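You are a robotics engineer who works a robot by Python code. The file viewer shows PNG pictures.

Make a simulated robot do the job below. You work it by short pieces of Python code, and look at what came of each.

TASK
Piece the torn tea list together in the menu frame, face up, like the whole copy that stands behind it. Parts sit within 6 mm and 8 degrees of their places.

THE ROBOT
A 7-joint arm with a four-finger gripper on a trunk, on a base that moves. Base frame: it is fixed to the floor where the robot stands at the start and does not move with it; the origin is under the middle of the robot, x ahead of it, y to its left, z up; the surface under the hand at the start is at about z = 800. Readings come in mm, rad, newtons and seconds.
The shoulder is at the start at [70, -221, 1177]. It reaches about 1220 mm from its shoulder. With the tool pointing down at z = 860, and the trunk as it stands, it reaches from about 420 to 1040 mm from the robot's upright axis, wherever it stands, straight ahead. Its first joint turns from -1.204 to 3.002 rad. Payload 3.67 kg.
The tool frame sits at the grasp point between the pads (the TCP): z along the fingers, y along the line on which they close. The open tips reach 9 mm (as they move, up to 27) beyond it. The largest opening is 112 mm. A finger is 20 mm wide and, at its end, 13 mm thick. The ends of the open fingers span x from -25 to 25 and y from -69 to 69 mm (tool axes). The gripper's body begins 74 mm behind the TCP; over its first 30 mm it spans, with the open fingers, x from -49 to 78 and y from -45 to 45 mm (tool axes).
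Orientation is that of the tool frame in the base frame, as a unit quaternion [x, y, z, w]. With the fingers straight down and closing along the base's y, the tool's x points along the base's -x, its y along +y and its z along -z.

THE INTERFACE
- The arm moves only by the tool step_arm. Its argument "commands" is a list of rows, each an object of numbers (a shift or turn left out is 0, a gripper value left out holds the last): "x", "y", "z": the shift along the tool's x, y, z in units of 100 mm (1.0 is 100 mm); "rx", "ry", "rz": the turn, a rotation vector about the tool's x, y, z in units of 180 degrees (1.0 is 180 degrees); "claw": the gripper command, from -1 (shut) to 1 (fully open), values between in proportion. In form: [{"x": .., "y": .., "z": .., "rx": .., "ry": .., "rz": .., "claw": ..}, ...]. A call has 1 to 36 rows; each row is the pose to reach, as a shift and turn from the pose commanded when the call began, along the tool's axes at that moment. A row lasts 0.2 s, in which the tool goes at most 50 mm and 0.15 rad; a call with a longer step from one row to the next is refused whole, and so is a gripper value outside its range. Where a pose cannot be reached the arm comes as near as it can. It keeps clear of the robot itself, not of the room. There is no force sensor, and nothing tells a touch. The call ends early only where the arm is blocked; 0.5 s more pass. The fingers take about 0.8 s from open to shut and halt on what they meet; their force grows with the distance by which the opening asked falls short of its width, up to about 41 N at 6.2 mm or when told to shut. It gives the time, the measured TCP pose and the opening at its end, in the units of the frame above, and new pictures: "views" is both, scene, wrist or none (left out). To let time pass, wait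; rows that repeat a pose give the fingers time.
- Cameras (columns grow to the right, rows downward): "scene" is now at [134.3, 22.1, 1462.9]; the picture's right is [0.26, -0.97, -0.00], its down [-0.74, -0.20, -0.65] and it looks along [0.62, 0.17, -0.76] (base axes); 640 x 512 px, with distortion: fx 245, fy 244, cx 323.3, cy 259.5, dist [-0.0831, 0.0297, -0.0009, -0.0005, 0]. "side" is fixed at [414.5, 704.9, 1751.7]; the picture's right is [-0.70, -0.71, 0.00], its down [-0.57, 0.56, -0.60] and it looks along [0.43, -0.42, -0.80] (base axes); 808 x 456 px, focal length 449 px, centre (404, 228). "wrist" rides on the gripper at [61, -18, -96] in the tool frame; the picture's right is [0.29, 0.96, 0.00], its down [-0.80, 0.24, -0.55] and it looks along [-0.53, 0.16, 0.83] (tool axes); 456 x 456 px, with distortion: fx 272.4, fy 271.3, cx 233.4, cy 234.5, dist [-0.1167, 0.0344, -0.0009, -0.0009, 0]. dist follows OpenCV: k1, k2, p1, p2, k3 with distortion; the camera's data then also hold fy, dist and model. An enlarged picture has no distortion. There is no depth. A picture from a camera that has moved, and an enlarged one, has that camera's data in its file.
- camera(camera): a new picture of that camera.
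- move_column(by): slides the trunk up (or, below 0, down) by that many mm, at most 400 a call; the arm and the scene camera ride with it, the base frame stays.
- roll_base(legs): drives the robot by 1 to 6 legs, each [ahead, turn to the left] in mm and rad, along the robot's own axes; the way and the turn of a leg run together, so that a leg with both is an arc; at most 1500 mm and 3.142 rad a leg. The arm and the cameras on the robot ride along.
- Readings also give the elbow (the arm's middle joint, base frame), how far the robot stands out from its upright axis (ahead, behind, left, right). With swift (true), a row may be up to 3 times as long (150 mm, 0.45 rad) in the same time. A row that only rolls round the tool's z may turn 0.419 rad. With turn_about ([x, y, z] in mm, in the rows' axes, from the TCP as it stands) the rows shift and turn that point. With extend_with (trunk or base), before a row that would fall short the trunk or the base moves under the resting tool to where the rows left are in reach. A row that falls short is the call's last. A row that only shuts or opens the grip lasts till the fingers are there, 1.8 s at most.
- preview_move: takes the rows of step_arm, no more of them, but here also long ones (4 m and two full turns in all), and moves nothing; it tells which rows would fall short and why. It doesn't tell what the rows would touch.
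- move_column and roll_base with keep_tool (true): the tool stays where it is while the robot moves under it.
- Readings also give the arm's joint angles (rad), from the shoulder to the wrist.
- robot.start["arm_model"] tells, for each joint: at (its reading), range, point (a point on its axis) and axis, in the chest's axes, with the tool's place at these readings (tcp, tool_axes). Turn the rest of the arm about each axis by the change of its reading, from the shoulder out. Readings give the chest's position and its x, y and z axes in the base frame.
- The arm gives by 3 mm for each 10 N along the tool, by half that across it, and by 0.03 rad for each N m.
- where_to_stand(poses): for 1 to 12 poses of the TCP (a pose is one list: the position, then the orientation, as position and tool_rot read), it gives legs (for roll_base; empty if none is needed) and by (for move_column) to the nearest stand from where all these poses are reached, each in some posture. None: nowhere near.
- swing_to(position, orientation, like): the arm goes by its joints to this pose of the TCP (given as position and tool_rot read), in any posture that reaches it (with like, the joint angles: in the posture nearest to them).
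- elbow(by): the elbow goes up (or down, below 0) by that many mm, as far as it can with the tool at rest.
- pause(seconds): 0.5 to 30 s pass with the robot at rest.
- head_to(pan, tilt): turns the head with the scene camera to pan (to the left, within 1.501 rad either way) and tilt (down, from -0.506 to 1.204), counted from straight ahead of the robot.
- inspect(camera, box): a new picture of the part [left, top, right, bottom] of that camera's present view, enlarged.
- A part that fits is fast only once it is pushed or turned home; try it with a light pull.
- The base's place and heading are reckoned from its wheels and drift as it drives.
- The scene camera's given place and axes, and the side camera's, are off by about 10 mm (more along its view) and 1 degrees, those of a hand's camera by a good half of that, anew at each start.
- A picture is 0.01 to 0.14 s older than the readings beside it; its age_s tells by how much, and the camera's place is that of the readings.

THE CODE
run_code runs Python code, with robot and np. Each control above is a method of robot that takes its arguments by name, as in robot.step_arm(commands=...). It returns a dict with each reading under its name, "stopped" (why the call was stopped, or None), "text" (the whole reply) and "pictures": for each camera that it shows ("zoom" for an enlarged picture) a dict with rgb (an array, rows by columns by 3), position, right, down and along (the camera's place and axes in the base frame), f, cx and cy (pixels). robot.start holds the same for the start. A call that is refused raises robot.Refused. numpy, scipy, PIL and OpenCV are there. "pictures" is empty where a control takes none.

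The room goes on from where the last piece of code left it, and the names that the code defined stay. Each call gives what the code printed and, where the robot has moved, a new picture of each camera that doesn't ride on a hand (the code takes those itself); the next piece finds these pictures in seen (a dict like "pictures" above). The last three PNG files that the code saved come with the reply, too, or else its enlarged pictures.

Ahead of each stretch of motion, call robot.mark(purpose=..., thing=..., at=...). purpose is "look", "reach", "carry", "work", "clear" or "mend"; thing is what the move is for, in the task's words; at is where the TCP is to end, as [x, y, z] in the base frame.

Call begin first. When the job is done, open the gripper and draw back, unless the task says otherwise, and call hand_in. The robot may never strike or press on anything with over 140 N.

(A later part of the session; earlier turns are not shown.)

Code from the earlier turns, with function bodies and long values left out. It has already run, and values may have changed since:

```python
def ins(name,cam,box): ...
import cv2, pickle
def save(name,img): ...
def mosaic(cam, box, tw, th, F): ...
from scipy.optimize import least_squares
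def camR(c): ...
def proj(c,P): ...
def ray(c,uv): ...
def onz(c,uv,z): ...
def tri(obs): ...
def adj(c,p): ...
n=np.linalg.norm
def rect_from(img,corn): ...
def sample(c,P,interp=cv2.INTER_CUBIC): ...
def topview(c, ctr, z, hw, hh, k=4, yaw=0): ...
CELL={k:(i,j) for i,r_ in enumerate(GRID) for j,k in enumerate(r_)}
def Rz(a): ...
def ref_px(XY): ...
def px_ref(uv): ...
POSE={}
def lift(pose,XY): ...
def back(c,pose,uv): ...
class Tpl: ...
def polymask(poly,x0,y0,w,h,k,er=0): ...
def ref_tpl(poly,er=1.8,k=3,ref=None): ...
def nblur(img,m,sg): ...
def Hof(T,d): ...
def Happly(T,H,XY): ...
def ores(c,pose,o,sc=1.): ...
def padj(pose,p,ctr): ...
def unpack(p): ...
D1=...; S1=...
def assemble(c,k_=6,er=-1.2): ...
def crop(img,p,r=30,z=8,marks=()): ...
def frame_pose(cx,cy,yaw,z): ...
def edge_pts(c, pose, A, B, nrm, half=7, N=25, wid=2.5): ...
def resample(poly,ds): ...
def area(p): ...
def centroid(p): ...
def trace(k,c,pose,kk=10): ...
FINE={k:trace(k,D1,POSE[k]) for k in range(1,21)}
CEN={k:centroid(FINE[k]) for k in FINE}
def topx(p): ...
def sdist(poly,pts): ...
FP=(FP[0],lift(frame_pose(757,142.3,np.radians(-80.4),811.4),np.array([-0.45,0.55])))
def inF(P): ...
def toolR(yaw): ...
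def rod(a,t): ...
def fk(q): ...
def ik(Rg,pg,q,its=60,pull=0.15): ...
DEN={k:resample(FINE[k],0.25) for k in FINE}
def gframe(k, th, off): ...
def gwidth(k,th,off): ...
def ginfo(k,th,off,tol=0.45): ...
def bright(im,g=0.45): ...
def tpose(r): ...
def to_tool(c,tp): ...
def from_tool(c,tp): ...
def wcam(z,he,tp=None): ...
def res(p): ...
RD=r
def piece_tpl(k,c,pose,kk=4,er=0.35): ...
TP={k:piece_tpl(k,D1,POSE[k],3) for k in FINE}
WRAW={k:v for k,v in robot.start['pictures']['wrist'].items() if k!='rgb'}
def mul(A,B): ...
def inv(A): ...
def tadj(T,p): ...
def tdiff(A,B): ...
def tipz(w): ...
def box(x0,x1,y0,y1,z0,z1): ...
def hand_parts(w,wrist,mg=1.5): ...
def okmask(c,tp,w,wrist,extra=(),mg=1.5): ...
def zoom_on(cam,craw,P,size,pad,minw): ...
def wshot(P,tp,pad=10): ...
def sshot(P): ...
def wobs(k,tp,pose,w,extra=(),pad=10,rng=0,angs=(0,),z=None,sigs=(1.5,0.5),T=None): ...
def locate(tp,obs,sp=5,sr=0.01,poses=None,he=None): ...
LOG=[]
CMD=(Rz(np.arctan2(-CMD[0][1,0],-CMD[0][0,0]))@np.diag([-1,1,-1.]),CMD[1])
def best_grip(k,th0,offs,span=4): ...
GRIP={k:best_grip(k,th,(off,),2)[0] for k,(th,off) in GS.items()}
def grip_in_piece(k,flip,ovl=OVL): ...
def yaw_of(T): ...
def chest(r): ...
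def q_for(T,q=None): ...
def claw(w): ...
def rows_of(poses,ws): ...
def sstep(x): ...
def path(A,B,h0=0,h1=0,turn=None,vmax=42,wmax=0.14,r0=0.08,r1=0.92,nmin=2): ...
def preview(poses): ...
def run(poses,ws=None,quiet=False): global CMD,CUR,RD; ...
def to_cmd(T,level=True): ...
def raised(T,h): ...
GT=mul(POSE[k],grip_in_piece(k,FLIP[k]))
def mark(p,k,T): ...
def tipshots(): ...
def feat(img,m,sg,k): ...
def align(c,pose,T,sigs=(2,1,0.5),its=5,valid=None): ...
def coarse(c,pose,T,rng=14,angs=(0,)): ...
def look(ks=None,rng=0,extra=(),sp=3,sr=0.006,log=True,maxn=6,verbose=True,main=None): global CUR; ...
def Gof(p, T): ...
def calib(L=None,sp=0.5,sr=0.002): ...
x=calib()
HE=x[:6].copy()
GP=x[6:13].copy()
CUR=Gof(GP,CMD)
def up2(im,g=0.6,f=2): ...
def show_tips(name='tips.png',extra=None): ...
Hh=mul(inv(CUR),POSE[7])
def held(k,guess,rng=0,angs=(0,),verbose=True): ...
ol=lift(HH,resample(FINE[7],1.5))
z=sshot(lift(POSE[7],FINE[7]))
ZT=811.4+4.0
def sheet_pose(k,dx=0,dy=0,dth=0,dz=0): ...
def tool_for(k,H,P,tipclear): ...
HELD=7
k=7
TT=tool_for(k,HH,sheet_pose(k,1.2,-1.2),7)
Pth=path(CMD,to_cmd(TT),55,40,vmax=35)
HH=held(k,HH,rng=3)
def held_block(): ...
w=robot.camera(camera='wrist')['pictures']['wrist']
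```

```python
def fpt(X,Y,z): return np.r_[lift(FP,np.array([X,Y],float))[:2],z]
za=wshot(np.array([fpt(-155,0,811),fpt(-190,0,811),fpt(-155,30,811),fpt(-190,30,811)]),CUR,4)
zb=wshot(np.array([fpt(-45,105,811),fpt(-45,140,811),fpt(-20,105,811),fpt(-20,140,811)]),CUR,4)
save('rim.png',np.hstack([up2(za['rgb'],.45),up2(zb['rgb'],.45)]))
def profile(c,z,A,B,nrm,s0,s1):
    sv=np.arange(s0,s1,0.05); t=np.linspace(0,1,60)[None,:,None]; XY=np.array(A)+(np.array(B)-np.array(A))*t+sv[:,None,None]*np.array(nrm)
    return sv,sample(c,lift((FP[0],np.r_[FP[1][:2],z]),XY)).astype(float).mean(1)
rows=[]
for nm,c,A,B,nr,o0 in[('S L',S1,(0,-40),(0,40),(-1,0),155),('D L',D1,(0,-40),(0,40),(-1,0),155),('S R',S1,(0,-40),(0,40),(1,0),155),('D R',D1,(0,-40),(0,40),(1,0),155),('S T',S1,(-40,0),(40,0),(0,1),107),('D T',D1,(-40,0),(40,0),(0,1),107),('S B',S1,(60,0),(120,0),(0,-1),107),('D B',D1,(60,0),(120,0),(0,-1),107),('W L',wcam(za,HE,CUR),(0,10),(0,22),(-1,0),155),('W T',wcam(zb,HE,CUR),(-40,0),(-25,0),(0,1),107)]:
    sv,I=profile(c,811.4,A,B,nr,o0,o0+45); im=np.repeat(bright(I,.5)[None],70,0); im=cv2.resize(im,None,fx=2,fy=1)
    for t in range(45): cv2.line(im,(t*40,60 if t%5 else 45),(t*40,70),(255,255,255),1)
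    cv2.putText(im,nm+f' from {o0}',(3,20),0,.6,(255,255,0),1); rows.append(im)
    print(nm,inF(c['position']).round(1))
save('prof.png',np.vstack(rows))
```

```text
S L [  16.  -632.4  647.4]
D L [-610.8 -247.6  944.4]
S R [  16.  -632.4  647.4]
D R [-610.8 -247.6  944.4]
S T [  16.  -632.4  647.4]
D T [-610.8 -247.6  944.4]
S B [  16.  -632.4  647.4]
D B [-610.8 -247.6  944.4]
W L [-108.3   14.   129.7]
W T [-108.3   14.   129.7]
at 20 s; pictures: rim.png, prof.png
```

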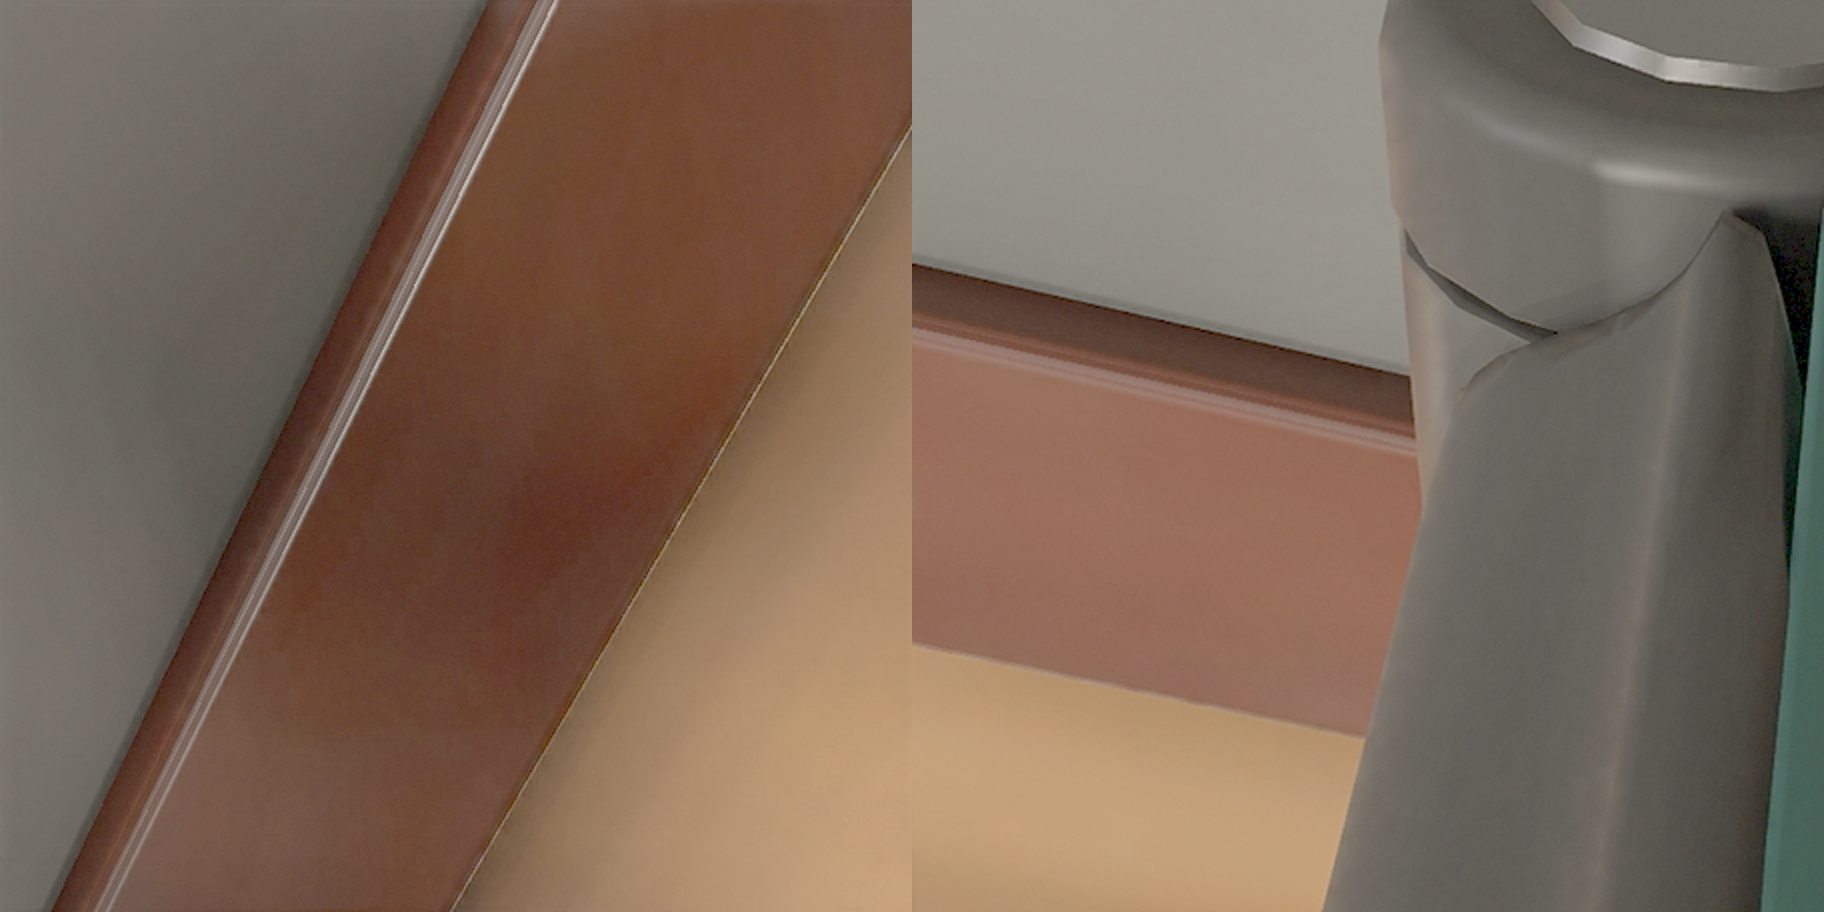

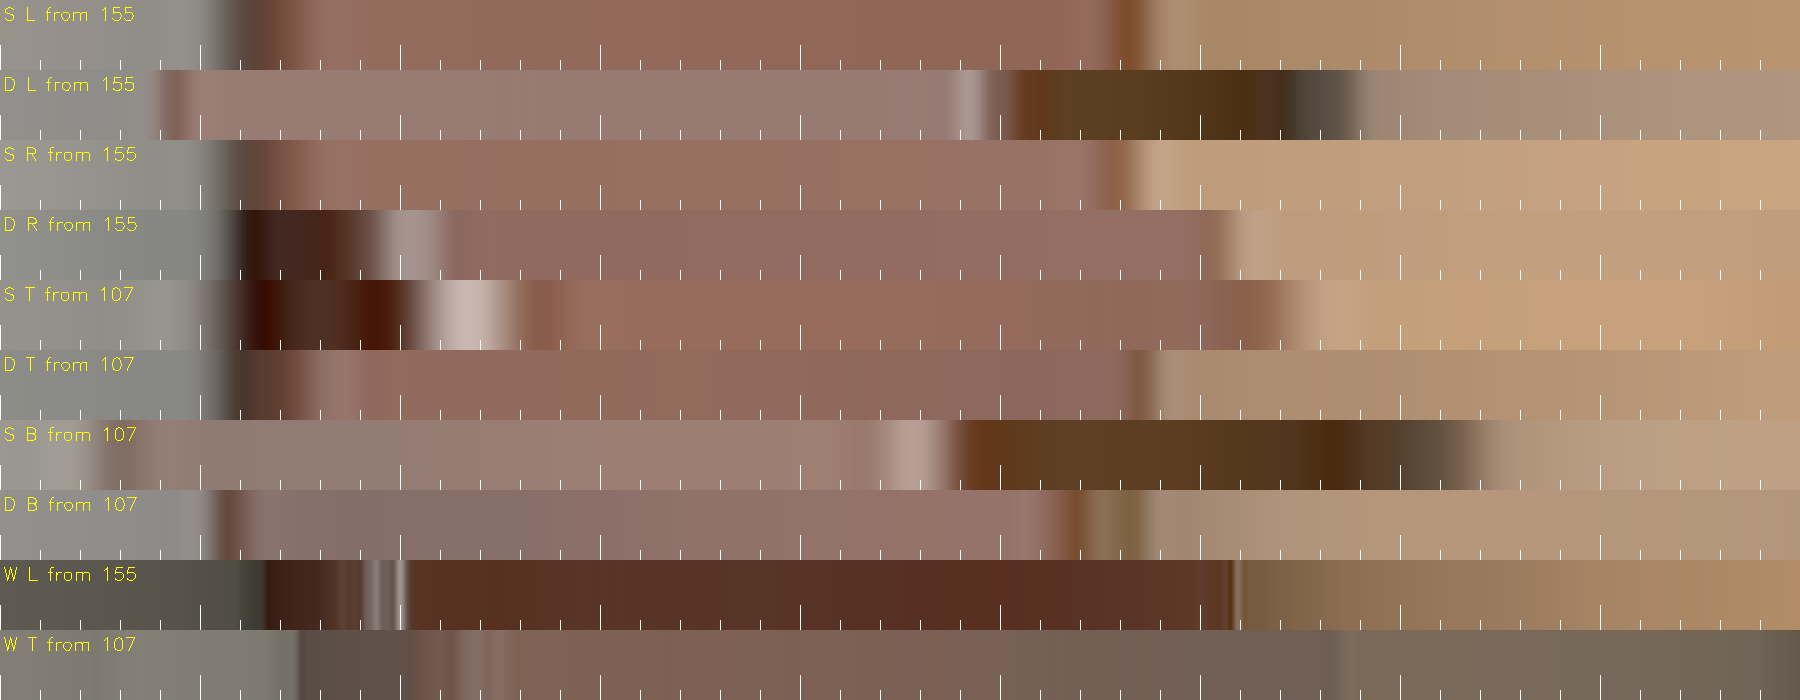

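```python
FW,FH,ZF,RIMH,RIMW,RR=160.72,112.66,811.4,5.0,21.85,1.5
PLACED=[]
def line_pos(side,kind,camF):
    """apparent place (on the floor plane, outward distance) of a rim edge, seen from camF; None if no clean edge"""
    ax,sg=dict(L=(0,-1),R=(0,1),T=(1,1),B=(1,-1))[side]; d0=(FW,FH)[ax]; cu=camF[ax]*sg; cz=camF[2]
    if kind=='in':
        if cu<d0: return d0
        cx_=d0+RR; sgn=-1
    else:
        if cu>d0+RIMW-3: return None
        cx_=d0+RIMW-RR; sgn=1
    du=cx_-cu; dz=cz-(RIMH-RR); ang=np.arctan2(du,dz)+sgn*np.arcsin(RR/np.hypot(du,dz)); return cu+cz*np.tan(ang)
def line_obs(tp,w,extra,rng=3.5):
    c=wcam(WRAW,HE,tp); c0=dict(c); c0['rgb']=np.zeros((456,456,3),np.uint8); ok=cv2.erode(okmask(c0,tp,w,True,extra,mg=2.5),np.ones((3,3))); camF=inF(c['position']); out=[]
    for side,(ax,sg) in dict(L=(0,-1),R=(0,1),T=(1,1),B=(1,-1)).items():
        half=(FH,FW)[ax]; ts=np.arange(-half+5,half-4,4.)
        def XYof(t,d): t,d=np.broadcast_arrays(t,d); return np.stack([d*sg,t],-1) if ax==0 else np.stack([t,d*sg],-1)
        cand=[]
        for kind in('in','out'):
            d=line_pos(side,kind,camF)
            if d is None: continue
            for t in ts:
                if side=='B' and abs(t)<48: continue
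                XY=XYof(t+np.array([-2,2,-2,2]),d+np.array([-1,-1,1,1])*rng); P=lift(FP,XY); v=P-c['position']
                if n(v[0])>270 or (v@c['along']<0.62*n(v,axis=1)).any(): continue
                u=proj(c,P)
                if u.min()<3 or u.max()>452 or not ok[u[:,1].astype(int),u[:,0].astype(int)].all(): continue
                if kind=='in' and any(sdist(lift(POSE[k],FINE[k])[:,:2],P[:,:2]).min()<5 for k in PLACED): continue
                cand.append((t,kind,d))
        cand.sort()
        while cand:
            grp=[x for x in cand if x[0]<cand[0][0]+45]; cand=cand[len(grp):]
            z=wshot(lift(FP,np.vstack([XYof(t+np.array([-2,2]),d+np.array([-rng,rng])) for t,_,d in grp])),tp,6)
            if z is None: continue
            cz=wcam(z,HE,tp); pts=[]
            for t,kind,d in grp:
                sv=np.arange(-rng,rng,0.05); I=sample(cz,lift(FP,XYof(t+np.linspace(-2,2,21)[None],d+sv[:,None]))).astype(float).mean(1)+3; Lg=np.log(I)
                f=(Lg[:,0]-0.5*Lg[:,1]-0.5*Lg[:,2]) if kind=='in' else Lg[:,1]+2*(Lg[:,1]-Lg[:,0])
                g=np.gradient(cv2.GaussianBlur(f[:,None],(0,0),3).ravel())
                if kind=='in':
                    i=np.argmax(g>0.6*g.max())
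                    while i+1<len(g) and g[i+1]>g[i]: i+=1
                else: i=g.argmax()
                if 8<i<len(g)-9 and f[i+8]-f[i-8]>0.15: pts.append((kind,t,sv[i],proj(cz,lift(FP,XYof(t,d+sv[i])))))
            for kind in('in','out'):
                pk=[p for p in pts if p[0]==kind]
                if len(pk)<2: continue
                md=np.median([p[2] for p in pk]); pk=[p for p in pk if abs(p[2]-md)<0.5]
                if len(pk)>=2: out.append(dict(z=z,side=side,kind=kind,uv=np.array([p[3] for p in pk]),md=md))
    return out
def lres(c,l):
    ax,sg=dict(L=(0,-1),R=(0,1),T=(1,1),B=(1,-1))[l['side']]; d=line_pos(l['side'],l['kind'],inF(c['position']))
    return (back(c,FP,l['uv'])[:,ax]*sg-(d if d is not None else 0))/(0.10*np.sqrt(len(l['uv'])))
def locate(tp,obs,sp=5,sr=0.01,poses=None,he=None,lines=()):
    poses=poses or POSE; he=HE if he is None else he
    def res(p):
        t=tadj(tp,p); return np.concatenate([p/np.r_[np.ones(3)*sp,np.ones(3)*sr]]+[ores(wcam(o['z'],he,t),poses[o['k']],o) for o in obs]+[lres(wcam(l['z'],he,t),l) for l in lines])
    so=least_squares(res,np.zeros(6),loss='soft_l1',f_scale=2,x_scale=[1,1,1,.005,.005,.005])
    return tadj(tp,so.x),so
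def prior():
    T=Gof(GP,CMD); return (T[0],CUR[1])
def look(ks=None,rng=0,sp=3,sr=0.003,log=True,maxn=5,verbose=True,main=None,lines=False,minfrac=0.25,skip=()):
    global CUR
    CUR=prior(); extra=held_block() if HELD else []
    w=RD['width']; c=wcam(WRAW,HE,CUR); L=[]; c0=dict(c); c0['rgb']=np.zeros((456,456,3),np.uint8); ok=okmask(c0,CUR,w,True,extra)
    for k in (ks or [k for k in TP if k!=HELD and k not in skip]):
        P=lift(POSE[k],TP[k].XY[::9,::9][TP[k].mask[::9,::9]>0]); v=P-c['position']; g=(v@c['along'])>0.6*n(v,axis=1); u=proj(c,P)
        g&=(u.min(1)>1)&(u.max(1)<454); g[g]=ok[u[g,1].astype(int),u[g,0].astype(int)]>0
        if g.mean()>minfrac and n(v.mean(0))<600: L.append((n(v.mean(0))/g.mean()**.3,k))
    obs=[]; old=CUR; est=CUR
    if main is not None:
        o=wobs(main,CUR,POSE[main],w,extra,rng=rng); est,_=locate(CUR,[o],sp,sr/3)
    for _,k in sorted(L):
        o=wobs(k,est,POSE[k],w,extra,sigs=(1.5,.5) if main or not rng else (2.5,1.2,.5))
        if o and o['fit']>.75 and o['frac']>minfrac*.8: obs.append(o)
        elif o and verbose: print('  rejected',k,round(o['fit'],2),round(o['frac'],2))
        if len(obs)>=maxn: break
    ls=line_obs(est,w,extra) if lines else []
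    CUR,so=locate(old,obs,sp,sr,lines=ls)
    if np.abs(CUR[1]-est[1]).max()>0.7:
        extra=held_block() if HELD else []
        obs=[o for o in [wobs(o['k'],CUR,POSE[o['k']],w,extra,z=o['z']) for o in obs] if o]; ls=line_obs(CUR,w,extra,2.) if lines else []; CUR,so=locate(old,obs,sp,sr,lines=ls)
    sd=np.sqrt(np.diag(np.linalg.inv(so.jac.T@so.jac)))
    if verbose:
        print('look',[(o['k'],round(float(o['fit']),2),round(float(o['frac']),2),round(float(n(ores(wcam(o['z'],HE,CUR),POSE[o['k']],o))),1)) for o in obs],[(l['side']+l['kind'],len(l['uv']),round(float(lres(wcam(l['z'],HE,CUR),l).mean()*.1*len(l['uv'])**.5),2)) for l in ls])
        e=tdiff(CUR,Gof(GP,CMD)); print('  corr',so.x[:3].round(2),'sd',sd[:3].round(2),'off cmd',e[:3].round(2),e[3:].round(4))
    if log: LOG.append(dict(cmd=CMD,rd=tpose(RD),obs=obs,poses=dict(POSE),cur=CUR,w=w,lines=ls))
    return obs
LOG.pop()
def off_of(k,P):
    Pf=mul(inv(FP),P); c=lift(Pf,CEN[k]); return np.r_[c[:2]-CEN[k]-[0,0.3],c[2]-4,np.degrees(np.arctan2(Pf[0][1,0],Pf[0][0,0]))]
def gaps(k,P):
    q=inF(lift(P,DEN[k][::3]))[:,:2]; g={}
    for nm,v in dict(L=q[:,0].min()+FW,R=FW-q[:,0].max(),T=FH-q[:,1].max(),B=q[:,1].min()+FH).items():
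        if v<12: g[nm]=round(float(v),2)
    for j in PLACED:
        if j!=k and max(abs(CELL[j][0]-CELL[k][0]),abs(CELL[j][1]-CELL[k][1]))<=1:
            g[j]=round(float(sdist(inF(lift(POSE[j],FINE[j]))[:,:2],q).min()),2)
    return g
def status():
    P=mul(CUR,HH); w=RD['width']; tips=box(-25,25,-w/2,w/2,tipz(w),tipz(w))@CUR[0].T+CUR[1]; zb=lift(P,FINE[HELD])[:,2]-4-ZT
    print('  piece off',off_of(HELD,P).round(2),'gaps',gaps(HELD,P),'tips above faces',(tips[:,2].min()-ZT).round(2),(tips[:,2].max()-ZT).round(2),'bottom',zb.min().round(2),zb.max().round(2))
obs=look(rng=4,lines=True); status()
save('x.png',np.zeros((8,8,3)))
```

```text
look [] [('Lin', 11, -0.03), ('Lout', 12, -0.03), ('Lin', 7, 0.04), ('Lout', 5, 0.03), ('Tout', 12, 0.01), ('Tout', 5, -0.0)]
  corr [-1.04 -1.13 -0.18] sd [0.64 0.37 0.58] off cmd [-1.15 -0.17  0.08] [-0.0004  0.0015 -0.0028]
  piece off [ 2.05 -2.95 10.78  0.09] gaps {'L': 3.37, 'T': 3.76} tips above faces 7.27 7.45 bottom 6.22 7.29
at 20 s; pictures: x.png
```

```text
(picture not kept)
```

```python
def prior():
    T=Gof(GP,CMD); return (T[0],np.r_[CUR[1][:2],T[1][2]])
def locate(tp,obs,sp=5,sr=0.01,poses=None,he=None,lines=(),sz=0.6):
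    poses=poses or POSE; he=HE if he is None else he
    def res(p):
        t=tadj(tp,p); return np.concatenate([p/np.r_[sp,sp,sz,sr,sr,2*sr]]+[ores(wcam(o['z'],he,t),poses[o['k']],o) for o in obs]+[lres(wcam(l['z'],he,t),l) for l in lines])
    so=least_squares(res,np.zeros(6),loss='soft_l1',f_scale=2,x_scale=[1,1,1,.005,.005,.005])
    return tadj(tp,so.x),so
def aim(k,dx,dy,clear,dth=0):
    """commanded pose that brings the held piece to offset dx,dy with the lowest tip 'clear' above the faces"""
    P=mul(CUR,HH); Pt=sheet_pose(k,dx,dy,np.radians(dth)); dyaw=tdiff(Pt,P)[5]; w=RD['width']
    R=Rz(dyaw)@CUR[0]; p=lift(Pt,CEN[k])-R@lift(HH,CEN[k]); tz=(box(-25,25,-w/2,w/2,tipz(w),tipz(w))@R.T)[:,2].min(); p[2]=ZT+clear-tz
    return to_cmd((R,p))
run(path(CMD,aim(7,-0.1,0.1,1.5),vmax=12))
obs=look(lines=True); status()
save('x.png',np.zeros((8,8,3)))
```

```text
rows 2 t 21.0 stopped None w 68.5 read-cmd [-1.5 -0.7  1.3] [-0.0002  0.002  -0.006 ] q [2.051, 0.333, -0.162, 2.04, 0.335, 0.017, -0.316] chest z 1348.8
look [] [('Lin', 11, 0.05), ('Lout', 12, -0.05), ('Lin', 6, 0.07), ('Lout', 6, -0.08), ('Tout', 12, -0.01), ('Tout', 4, 0.01)]
  corr [-0.04  0.68  1.17] sd [0.57 0.34 0.5 ] off cmd [-1.19  0.5   1.17] [ 0.0018  0.0015 -0.002 ]
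  piece off [-0.81  0.17  6.1   0.04] gaps {'L': 0.49, 'T': 0.64} tips above faces 2.58 2.78 bottom 1.48 2.67
at 21 s; pictures: scene, side, x.png
```

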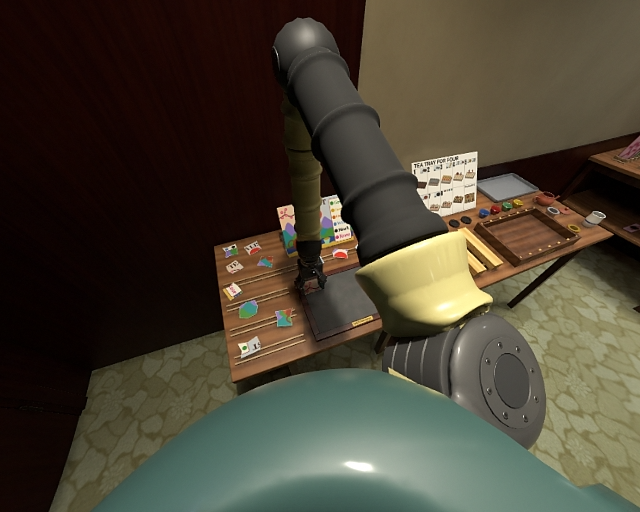

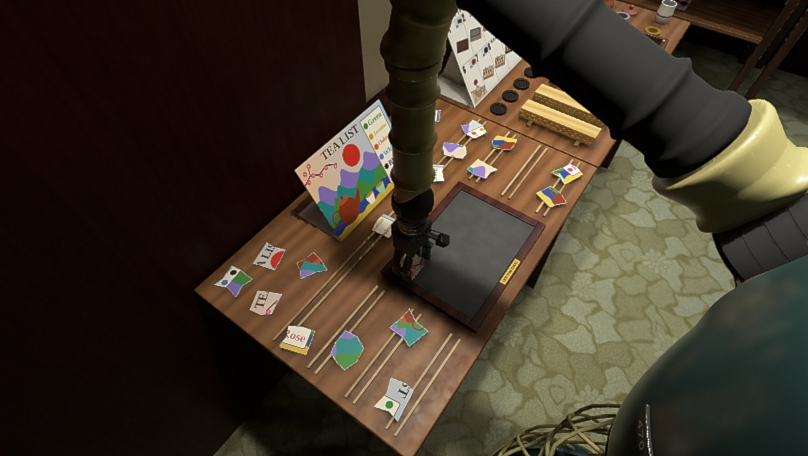

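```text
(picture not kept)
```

```python
r=robot.camera(camera='wrist'); print(r['text'])
obs=look(lines=True,log=False); HH=held(7,HH); status()
def side_held(k,name='s.png'):
    P=mul(CUR,HH); z=sshot(lift(P,FINE[k])); z['ok']=okmask(z,CUR,RD['width'],False)
    im=up2(z['rgb'],.5)
    for u in proj(z,lift(P,resample(FINE[k],1.5))): cv2.circle(im,(int(round(2*u[0]+.5)),int(round(2*u[1]+.5))),1,(0,255,255),-1)
    w=RD['width']
    for u in proj(z,np.array([[x,y,tipz(w)] for x in(25,5,-5,-25) for y in(-w/2,w/2)])@CUR[0].T+CUR[1]): cv2.drawMarker(im,(int(round(2*u[0]+.5)),int(round(2*u[1]+.5))),(255,0,0),cv2.MARKER_CROSS,9,1)
    save(name,im); return z
side_held(7)
ol=lift(HH,resample(FINE[7],1.5)); show_tips(extra=np.vstack([ol,ol-4*HH[0][:,2]]))
```

```text
taken
look [] [('Lin', 11, 0.05), ('Lout', 12, -0.04), ('Lin', 6, 0.08), ('Lout', 7, -0.09), ('Tout', 12, -0.02), ('Tout', 4, 0.02)]
  corr [-0.07 -0.04  1.22] sd [0.57 0.34 0.51] off cmd [-1.26  0.46  1.22] [ 0.0022  0.0015 -0.0019]
held 7 fit 0.94 frac 0.95 res 0.3 centre [-2.5   1.54 20.01] normal [-0.0032 -0.0104] edges y -34.83 34.26 w/2 34.25 overlap 2.99 3.7 turn 0.02
  piece off [-0.78  0.11  6.16  0.02] gaps {'L': 0.5, 'T': 0.71} tips above faces 2.63 2.84 bottom 1.57 2.7
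at 21 s; pictures: s.png, tips.png
```

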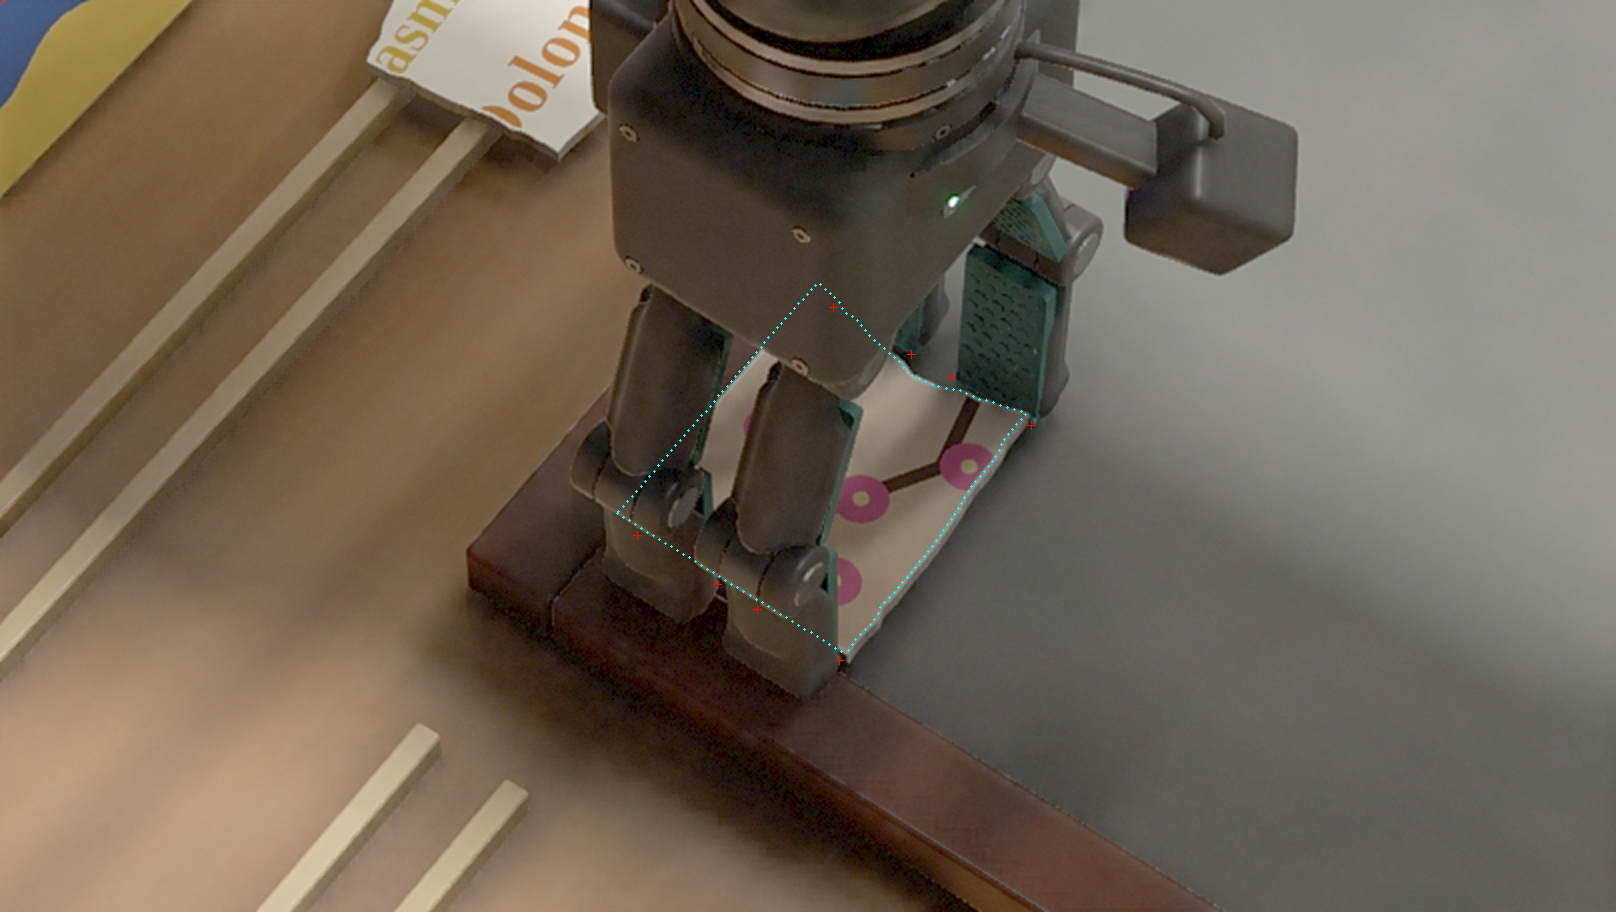

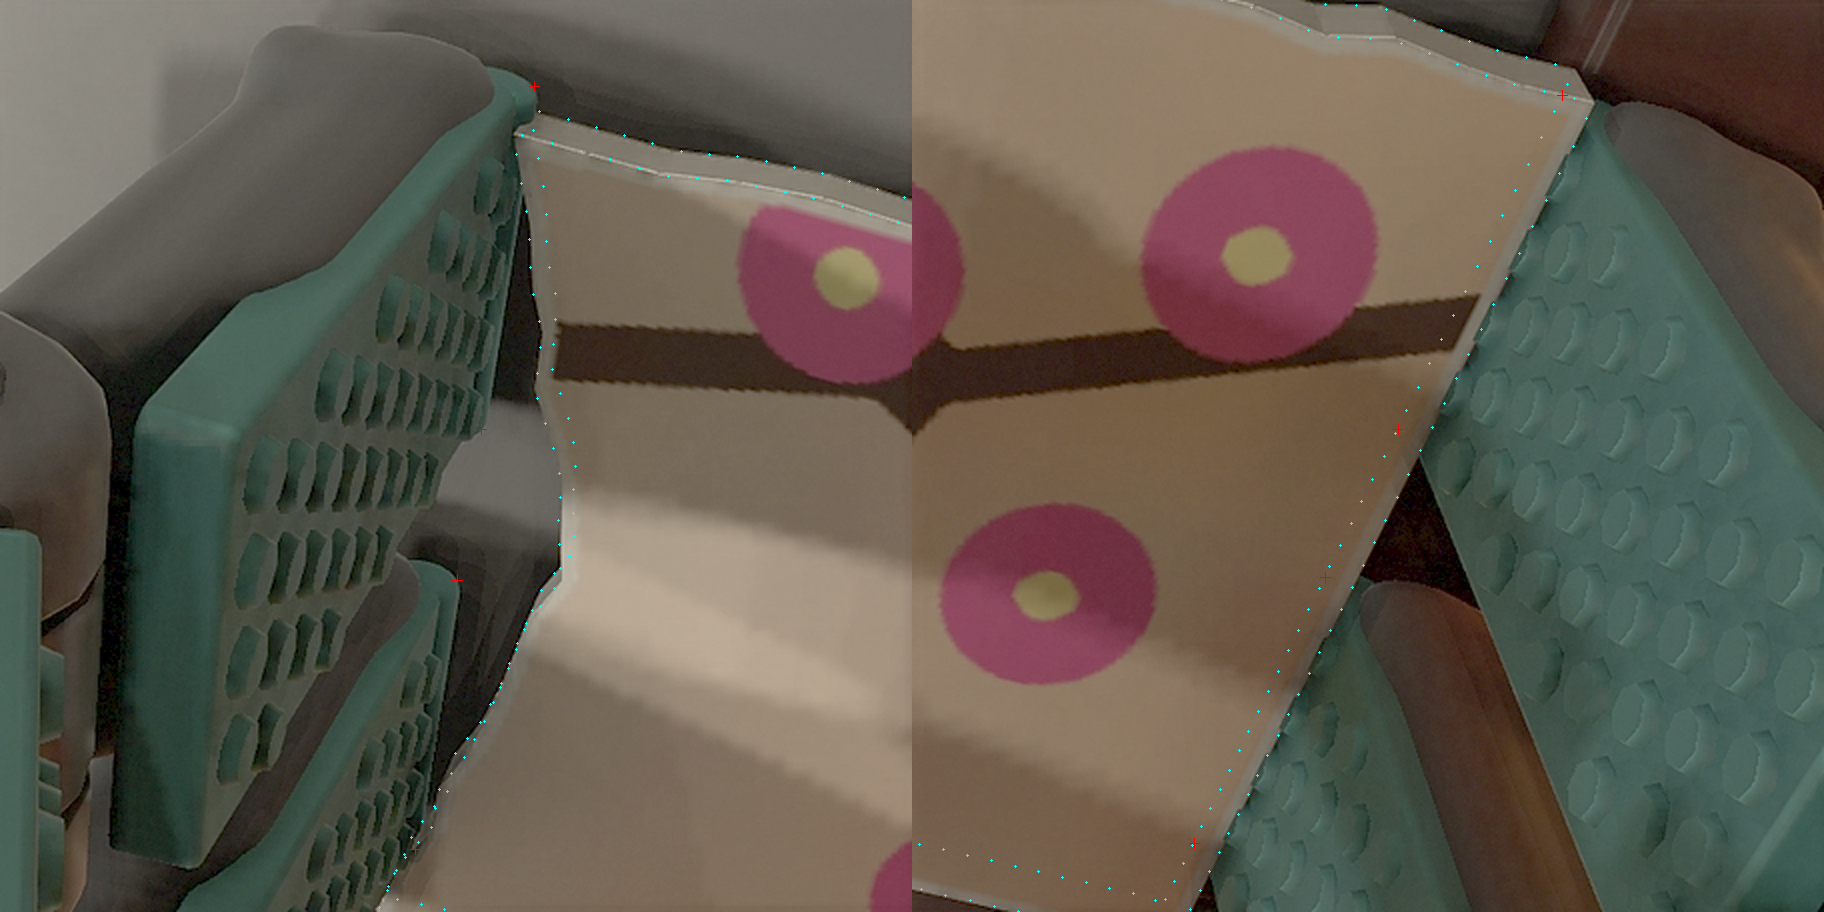

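```python
def hand_parts(w,wrist,mg=1.5):
    zt=tipz(w); h=w/2; P=[]
    for sg in(-1,1):
        for x0,x1 in((5,25),(-25,-5)):
            P.append(box(x0-mg,x1+mg,h-mg,h+14+mg,zt-45,zt+mg*.5)*[1,sg,1])
            kn=box(x0-mg,x1+mg,h-mg,h+21+mg,zt-62,zt-42)
            P.append((np.vstack([kn,box(x0,x1,15,36,-84,-74)]) if not wrist else kn)*[1,sg,1])
    if not wrist: P+=[box(-36,36,-46,46,-150,-75),box(52,84,-36,0,-120,-82),box(30,60,-26,-10,-125,-100),box(-45,45,-45,45,-330,-150)]
    return P
def side_obs(k,tp,H):
    P=mul(tp,H); z=sshot(lift(P,FINE[k])); z['ok']=okmask(z,tp,RD['width'],False,mg=2)
    o=align(z,P,TP[k],sigs=(1.2,.5))
    if o is not None: o['z']=z; o['k']=k
    return o
def locate(tp,obs,sp=5,sr=0.01,poses=None,he=None,lines=(),sz=0.8,so_=None):
    poses=poses or POSE; he=HE if he is None else he
    def res(p):
        t=tadj(tp,p); r=[p/np.r_[sp,sp,sz,sr,sr,2*sr]]+[ores(wcam(o['z'],he,t),poses[o['k']],o) for o in obs]+[lres(wcam(l['z'],he,t),l) for l in lines]
        if so_ is not None: r.append(ores(so_['z'],mul(t,HH),so_)/1.5)
        return np.concatenate(r)
    so=least_squares(res,np.zeros(6),loss='soft_l1',f_scale=2,x_scale=[1,1,1,.005,.005,.005])
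    return tadj(tp,so.x),so
def look(ks=None,rng=0,sp=3,sr=0.003,log=True,maxn=5,verbose=True,main=None,lines=False,minfrac=0.25,skip=(),side=True):
    global CUR
    CUR=prior(); extra=held_block() if HELD else []
    w=RD['width']; c=wcam(WRAW,HE,CUR); L=[]; c0=dict(c); c0['rgb']=np.zeros((456,456,3),np.uint8); ok=okmask(c0,CUR,w,True,extra)
    for k in (ks or [k for k in TP if k!=HELD and k not in skip]):
        P=lift(POSE[k],TP[k].XY[::9,::9][TP[k].mask[::9,::9]>0]); v=P-c['position']; g=(v@c['along'])>0.6*n(v,axis=1); u=proj(c,P)
        g&=(u.min(1)>1)&(u.max(1)<454); g[g]=ok[u[g,1].astype(int),u[g,0].astype(int)]>0
        if g.mean()>minfrac and n(v.mean(0))<600: L.append((n(v.mean(0))/g.mean()**.3,k))
    obs=[]; old=CUR; est=CUR
    if main is not None:
        o=wobs(main,CUR,POSE[main],w,extra,rng=rng); est,_=locate(CUR,[o],sp,sr/3)
    for _,k in sorted(L):
        o=wobs(k,est,POSE[k],w,extra,sigs=(1.5,.5) if main or not rng else (2.5,1.2,.5))
        if o and o['fit']>.75 and o['frac']>minfrac*.8: obs.append(o)
        elif o and verbose: print('  rejected',k,round(o['fit'],2),round(o['frac'],2))
        if len(obs)>=maxn: break
    ls=line_obs(est,w,extra) if lines else []
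    CUR,so=locate(old,obs,sp,sr,lines=ls); sob=None
    if np.abs(CUR[1]-est[1]).max()>0.7:
        extra=held_block() if HELD else []
        obs=[o for o in [wobs(o['k'],CUR,POSE[o['k']],w,extra,z=o['z']) for o in obs] if o]; ls=line_obs(CUR,w,extra,2.) if lines else []; CUR,so=locate(old,obs,sp,sr,lines=ls)
    if HELD and side:
        sob=side_obs(HELD,CUR,HH); pre=CUR
        if sob is not None and sob['fit']>0.75:
            CUR,so=locate(old,obs,sp,sr,lines=ls,so_=sob)
            if verbose: print('  side',round(sob['fit'],2),round(sob['frac'],2),'res',n(ores(sob['z'],mul(CUR,HH),sob)).round(1),'moved',(CUR[1]-pre[1]).round(2))
        else:
            if verbose: print('  side not usable',None if sob is None else (round(sob['fit'],2),round(sob['frac'],2)))
            sob=None
    sd=np.sqrt(np.diag(np.linalg.inv(so.jac.T@so.jac)))
    if verbose:
        print('look',[(o['k'],round(float(o['fit']),2),round(float(o['frac']),2),round(float(n(ores(wcam(o['z'],HE,CUR),POSE[o['k']],o))),1)) for o in obs],[(l['side']+l['kind'],len(l['uv']),round(float(lres(wcam(l['z'],HE,CUR),l).mean()*.1*len(l['uv'])**.5),2)) for l in ls])
        e=tdiff(CUR,Gof(GP,CMD)); print('  corr',so.x[:3].round(2),'sd',sd[:3].round(2),'off cmd',e[:3].round(2),e[3:].round(4))
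    if log: LOG.append(dict(cmd=CMD,rd=tpose(RD),obs=obs,poses=dict(POSE),cur=CUR,w=w,lines=ls,side=sob,H=HH if HELD else None))
    return obs
LOG.pop(); look(lines=True); status(); side_held(7);
```

```text
side 0.96 0.26 res 3.7 moved [-0.42 -0.07  0.18]
look [] [('Lin', 11, 0.05), ('Lout', 12, -0.03), ('Lin', 6, 0.07), ('Lout', 7, -0.06), ('Tout', 12, -0.03), ('Tout', 4, -0.02), ('Tout', 2, 0.01)]
  corr [-0.61 -0.22  1.59] sd [0.09 0.06 0.08] off cmd [-1.87  0.24  1.59] [ 0.0015 -0.002  -0.0036]
  piece off [-0.64 -0.46  6.54 -0.07] gaps {'L': 0.6, 'T': 1.27} tips above faces 3.05 3.15 bottom 2.08 2.94
at 21 s; pictures: s.png
```

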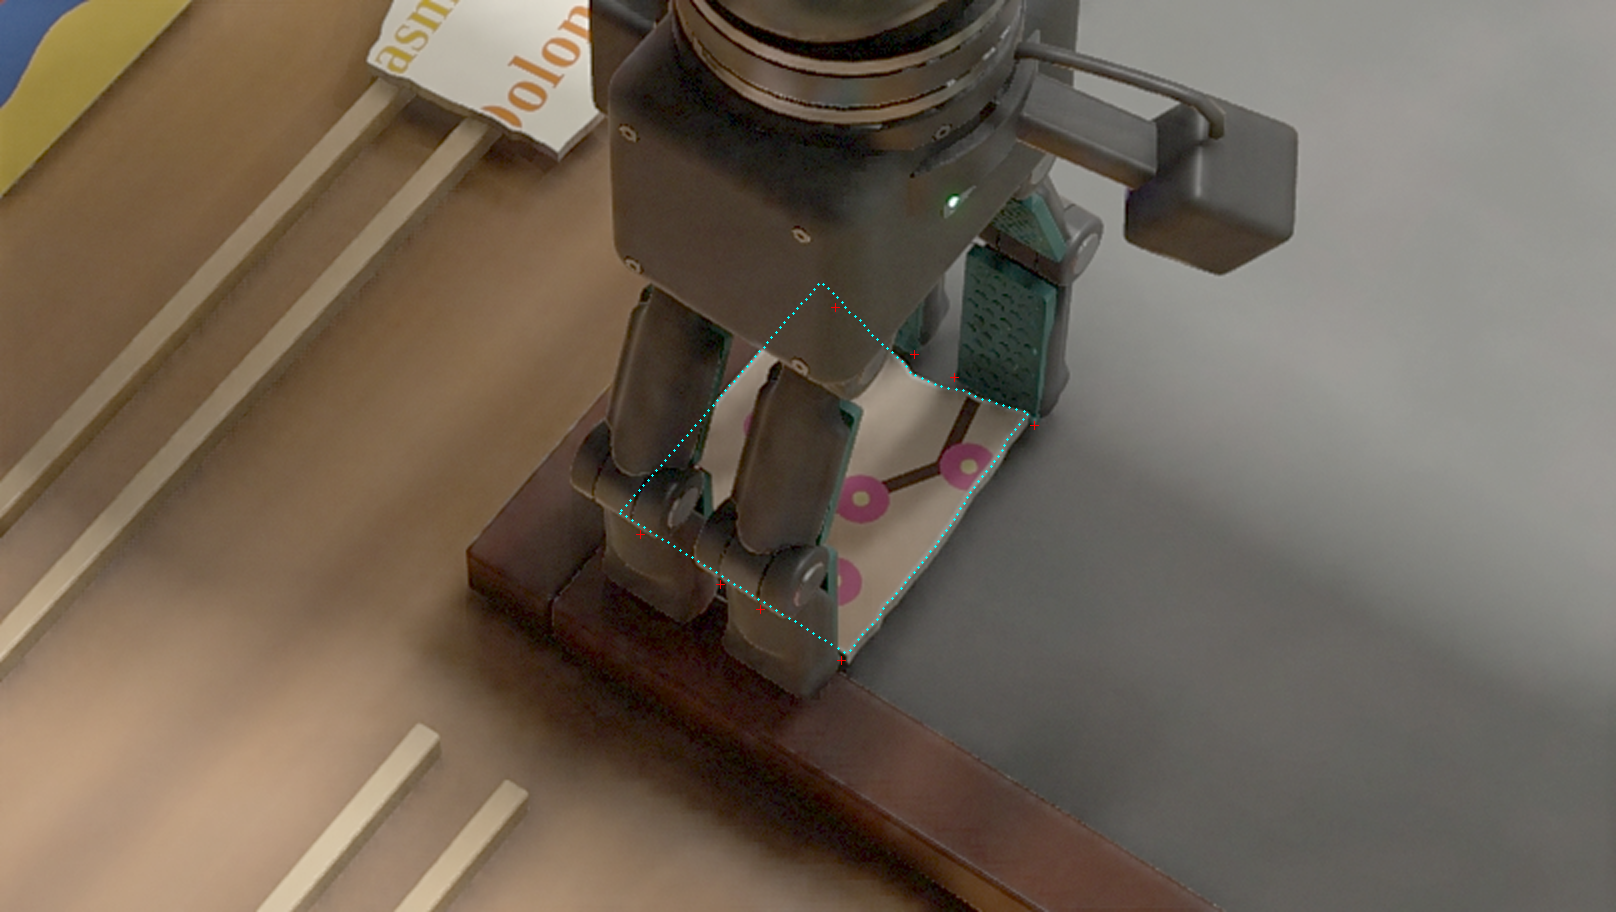

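```python
B=(CMD[0],CMD[1]+FP[0]@np.array([0.1,0.2,-0.5]))
run(path(CMD,B,nmin=3))
look(lines=True); status(); save('x.png',np.zeros((8,8,3)))
```

```text
rows 3 t 21.7 stopped None w 68.5 read-cmd [-1.6  1.5  2.5] [ 0.004   0.0003 -0.0038] q [2.053, 0.339, -0.162, 2.04, 0.333, 0.016, -0.318] chest z 1348.7
  side 0.96 0.26 res 3.1 moved [-0.32 -0.01  0.11]
look [] [('Lin', 11, 0.06), ('Lout', 12, -0.04), ('Lin', 7, 0.07), ('Lout', 7, -0.06), ('Tout', 12, -0.04), ('Tout', 4, -0.04), ('Tout', 2, 0.03)]
  corr [0.33 0.29 1.88] sd [0.09 0.06 0.08] off cmd [-1.55  0.53  1.88] [ 0.004  -0.0018 -0.0029]
  piece off [-0.82  0.11  6.33 -0.03] gaps {'L': 0.44, 'T': 0.71} tips above faces 2.74 3.02 bottom 1.79 2.81
at 22 s; pictures: scene, side, x.png
```

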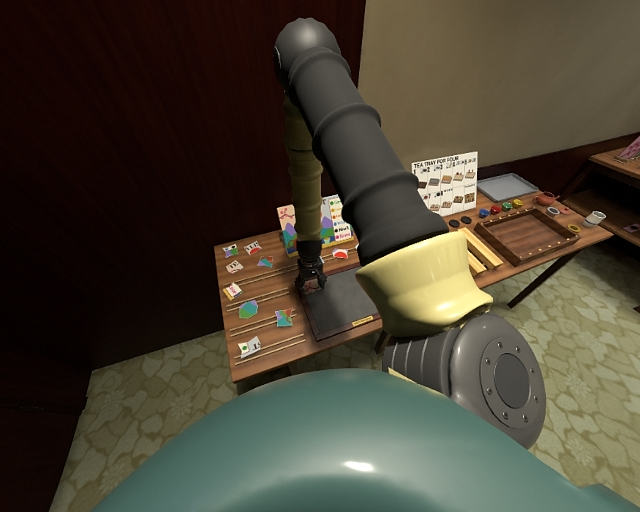

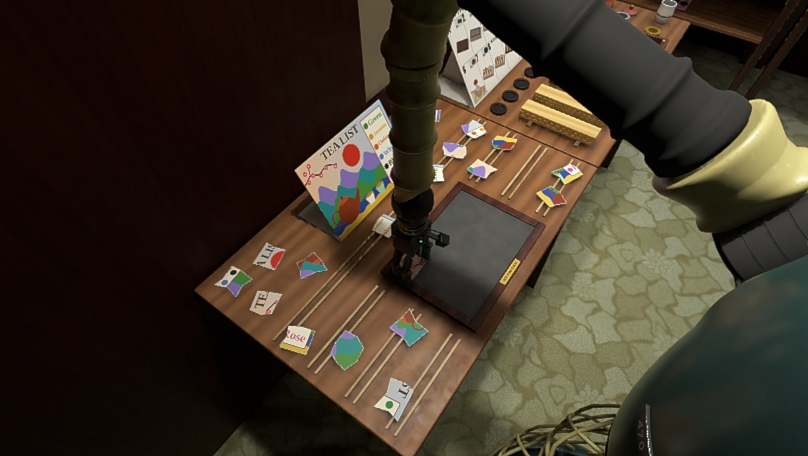

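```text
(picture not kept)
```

```python
w=RD['width']; zt=tipz(w); I=(np.eye(3),np.zeros(3)); ims=[]
def draw(im,c,P,f,col):
    u=proj(c,P); cv2.polylines(im,[np.round(((u+.5)*f-.5)*16).astype(np.int32)],False,col,1,cv2.LINE_AA,4)
for sg in(-1,1):
    z=wshot(np.array([[25,sg*w/2,zt],[25,sg*(w/2+13),zt]]),I,4); im=up2(z['rgb'],.4); c=wcam(z,HE)
    for dz,col in((0,(255,0,0)),(2,(0,255,0))): draw(im,c,np.array([[25,sg*w/2,zt+dz],[25,sg*(w/2+13),zt+dz],[5,sg*(w/2+13),zt+dz]]),2,col)
    ims.append(im)
save('a.png',np.hstack(ims))
z=sshot(lift(mul(CUR,HH),FINE[7])); f=5; im=up2(z['rgb'],.4,f)
for sg in(-1,1):
    for dz,col in((0,(255,0,0)),(2,(0,255,0))): draw(im,z,np.array([[25,sg*w/2,zt+dz],[25,sg*(w/2+13),zt+dz],[5,sg*(w/2+13),zt+dz]])@CUR[0].T+CUR[1],f,col)
save('b.png',im[700:1850,1450:2850])
z=ins('q','scene',[270,245,370,325]); save('c.png',up2(z['rgb'],.4,4)[500:1500,600:1800])
```

```text
q {'f': 1548.2, 'cx': 340.7, 'cy': 92.0, 'rgb': (512, 640, 3)}
at 22 s; pictures: a.png, b.png, c.png
```

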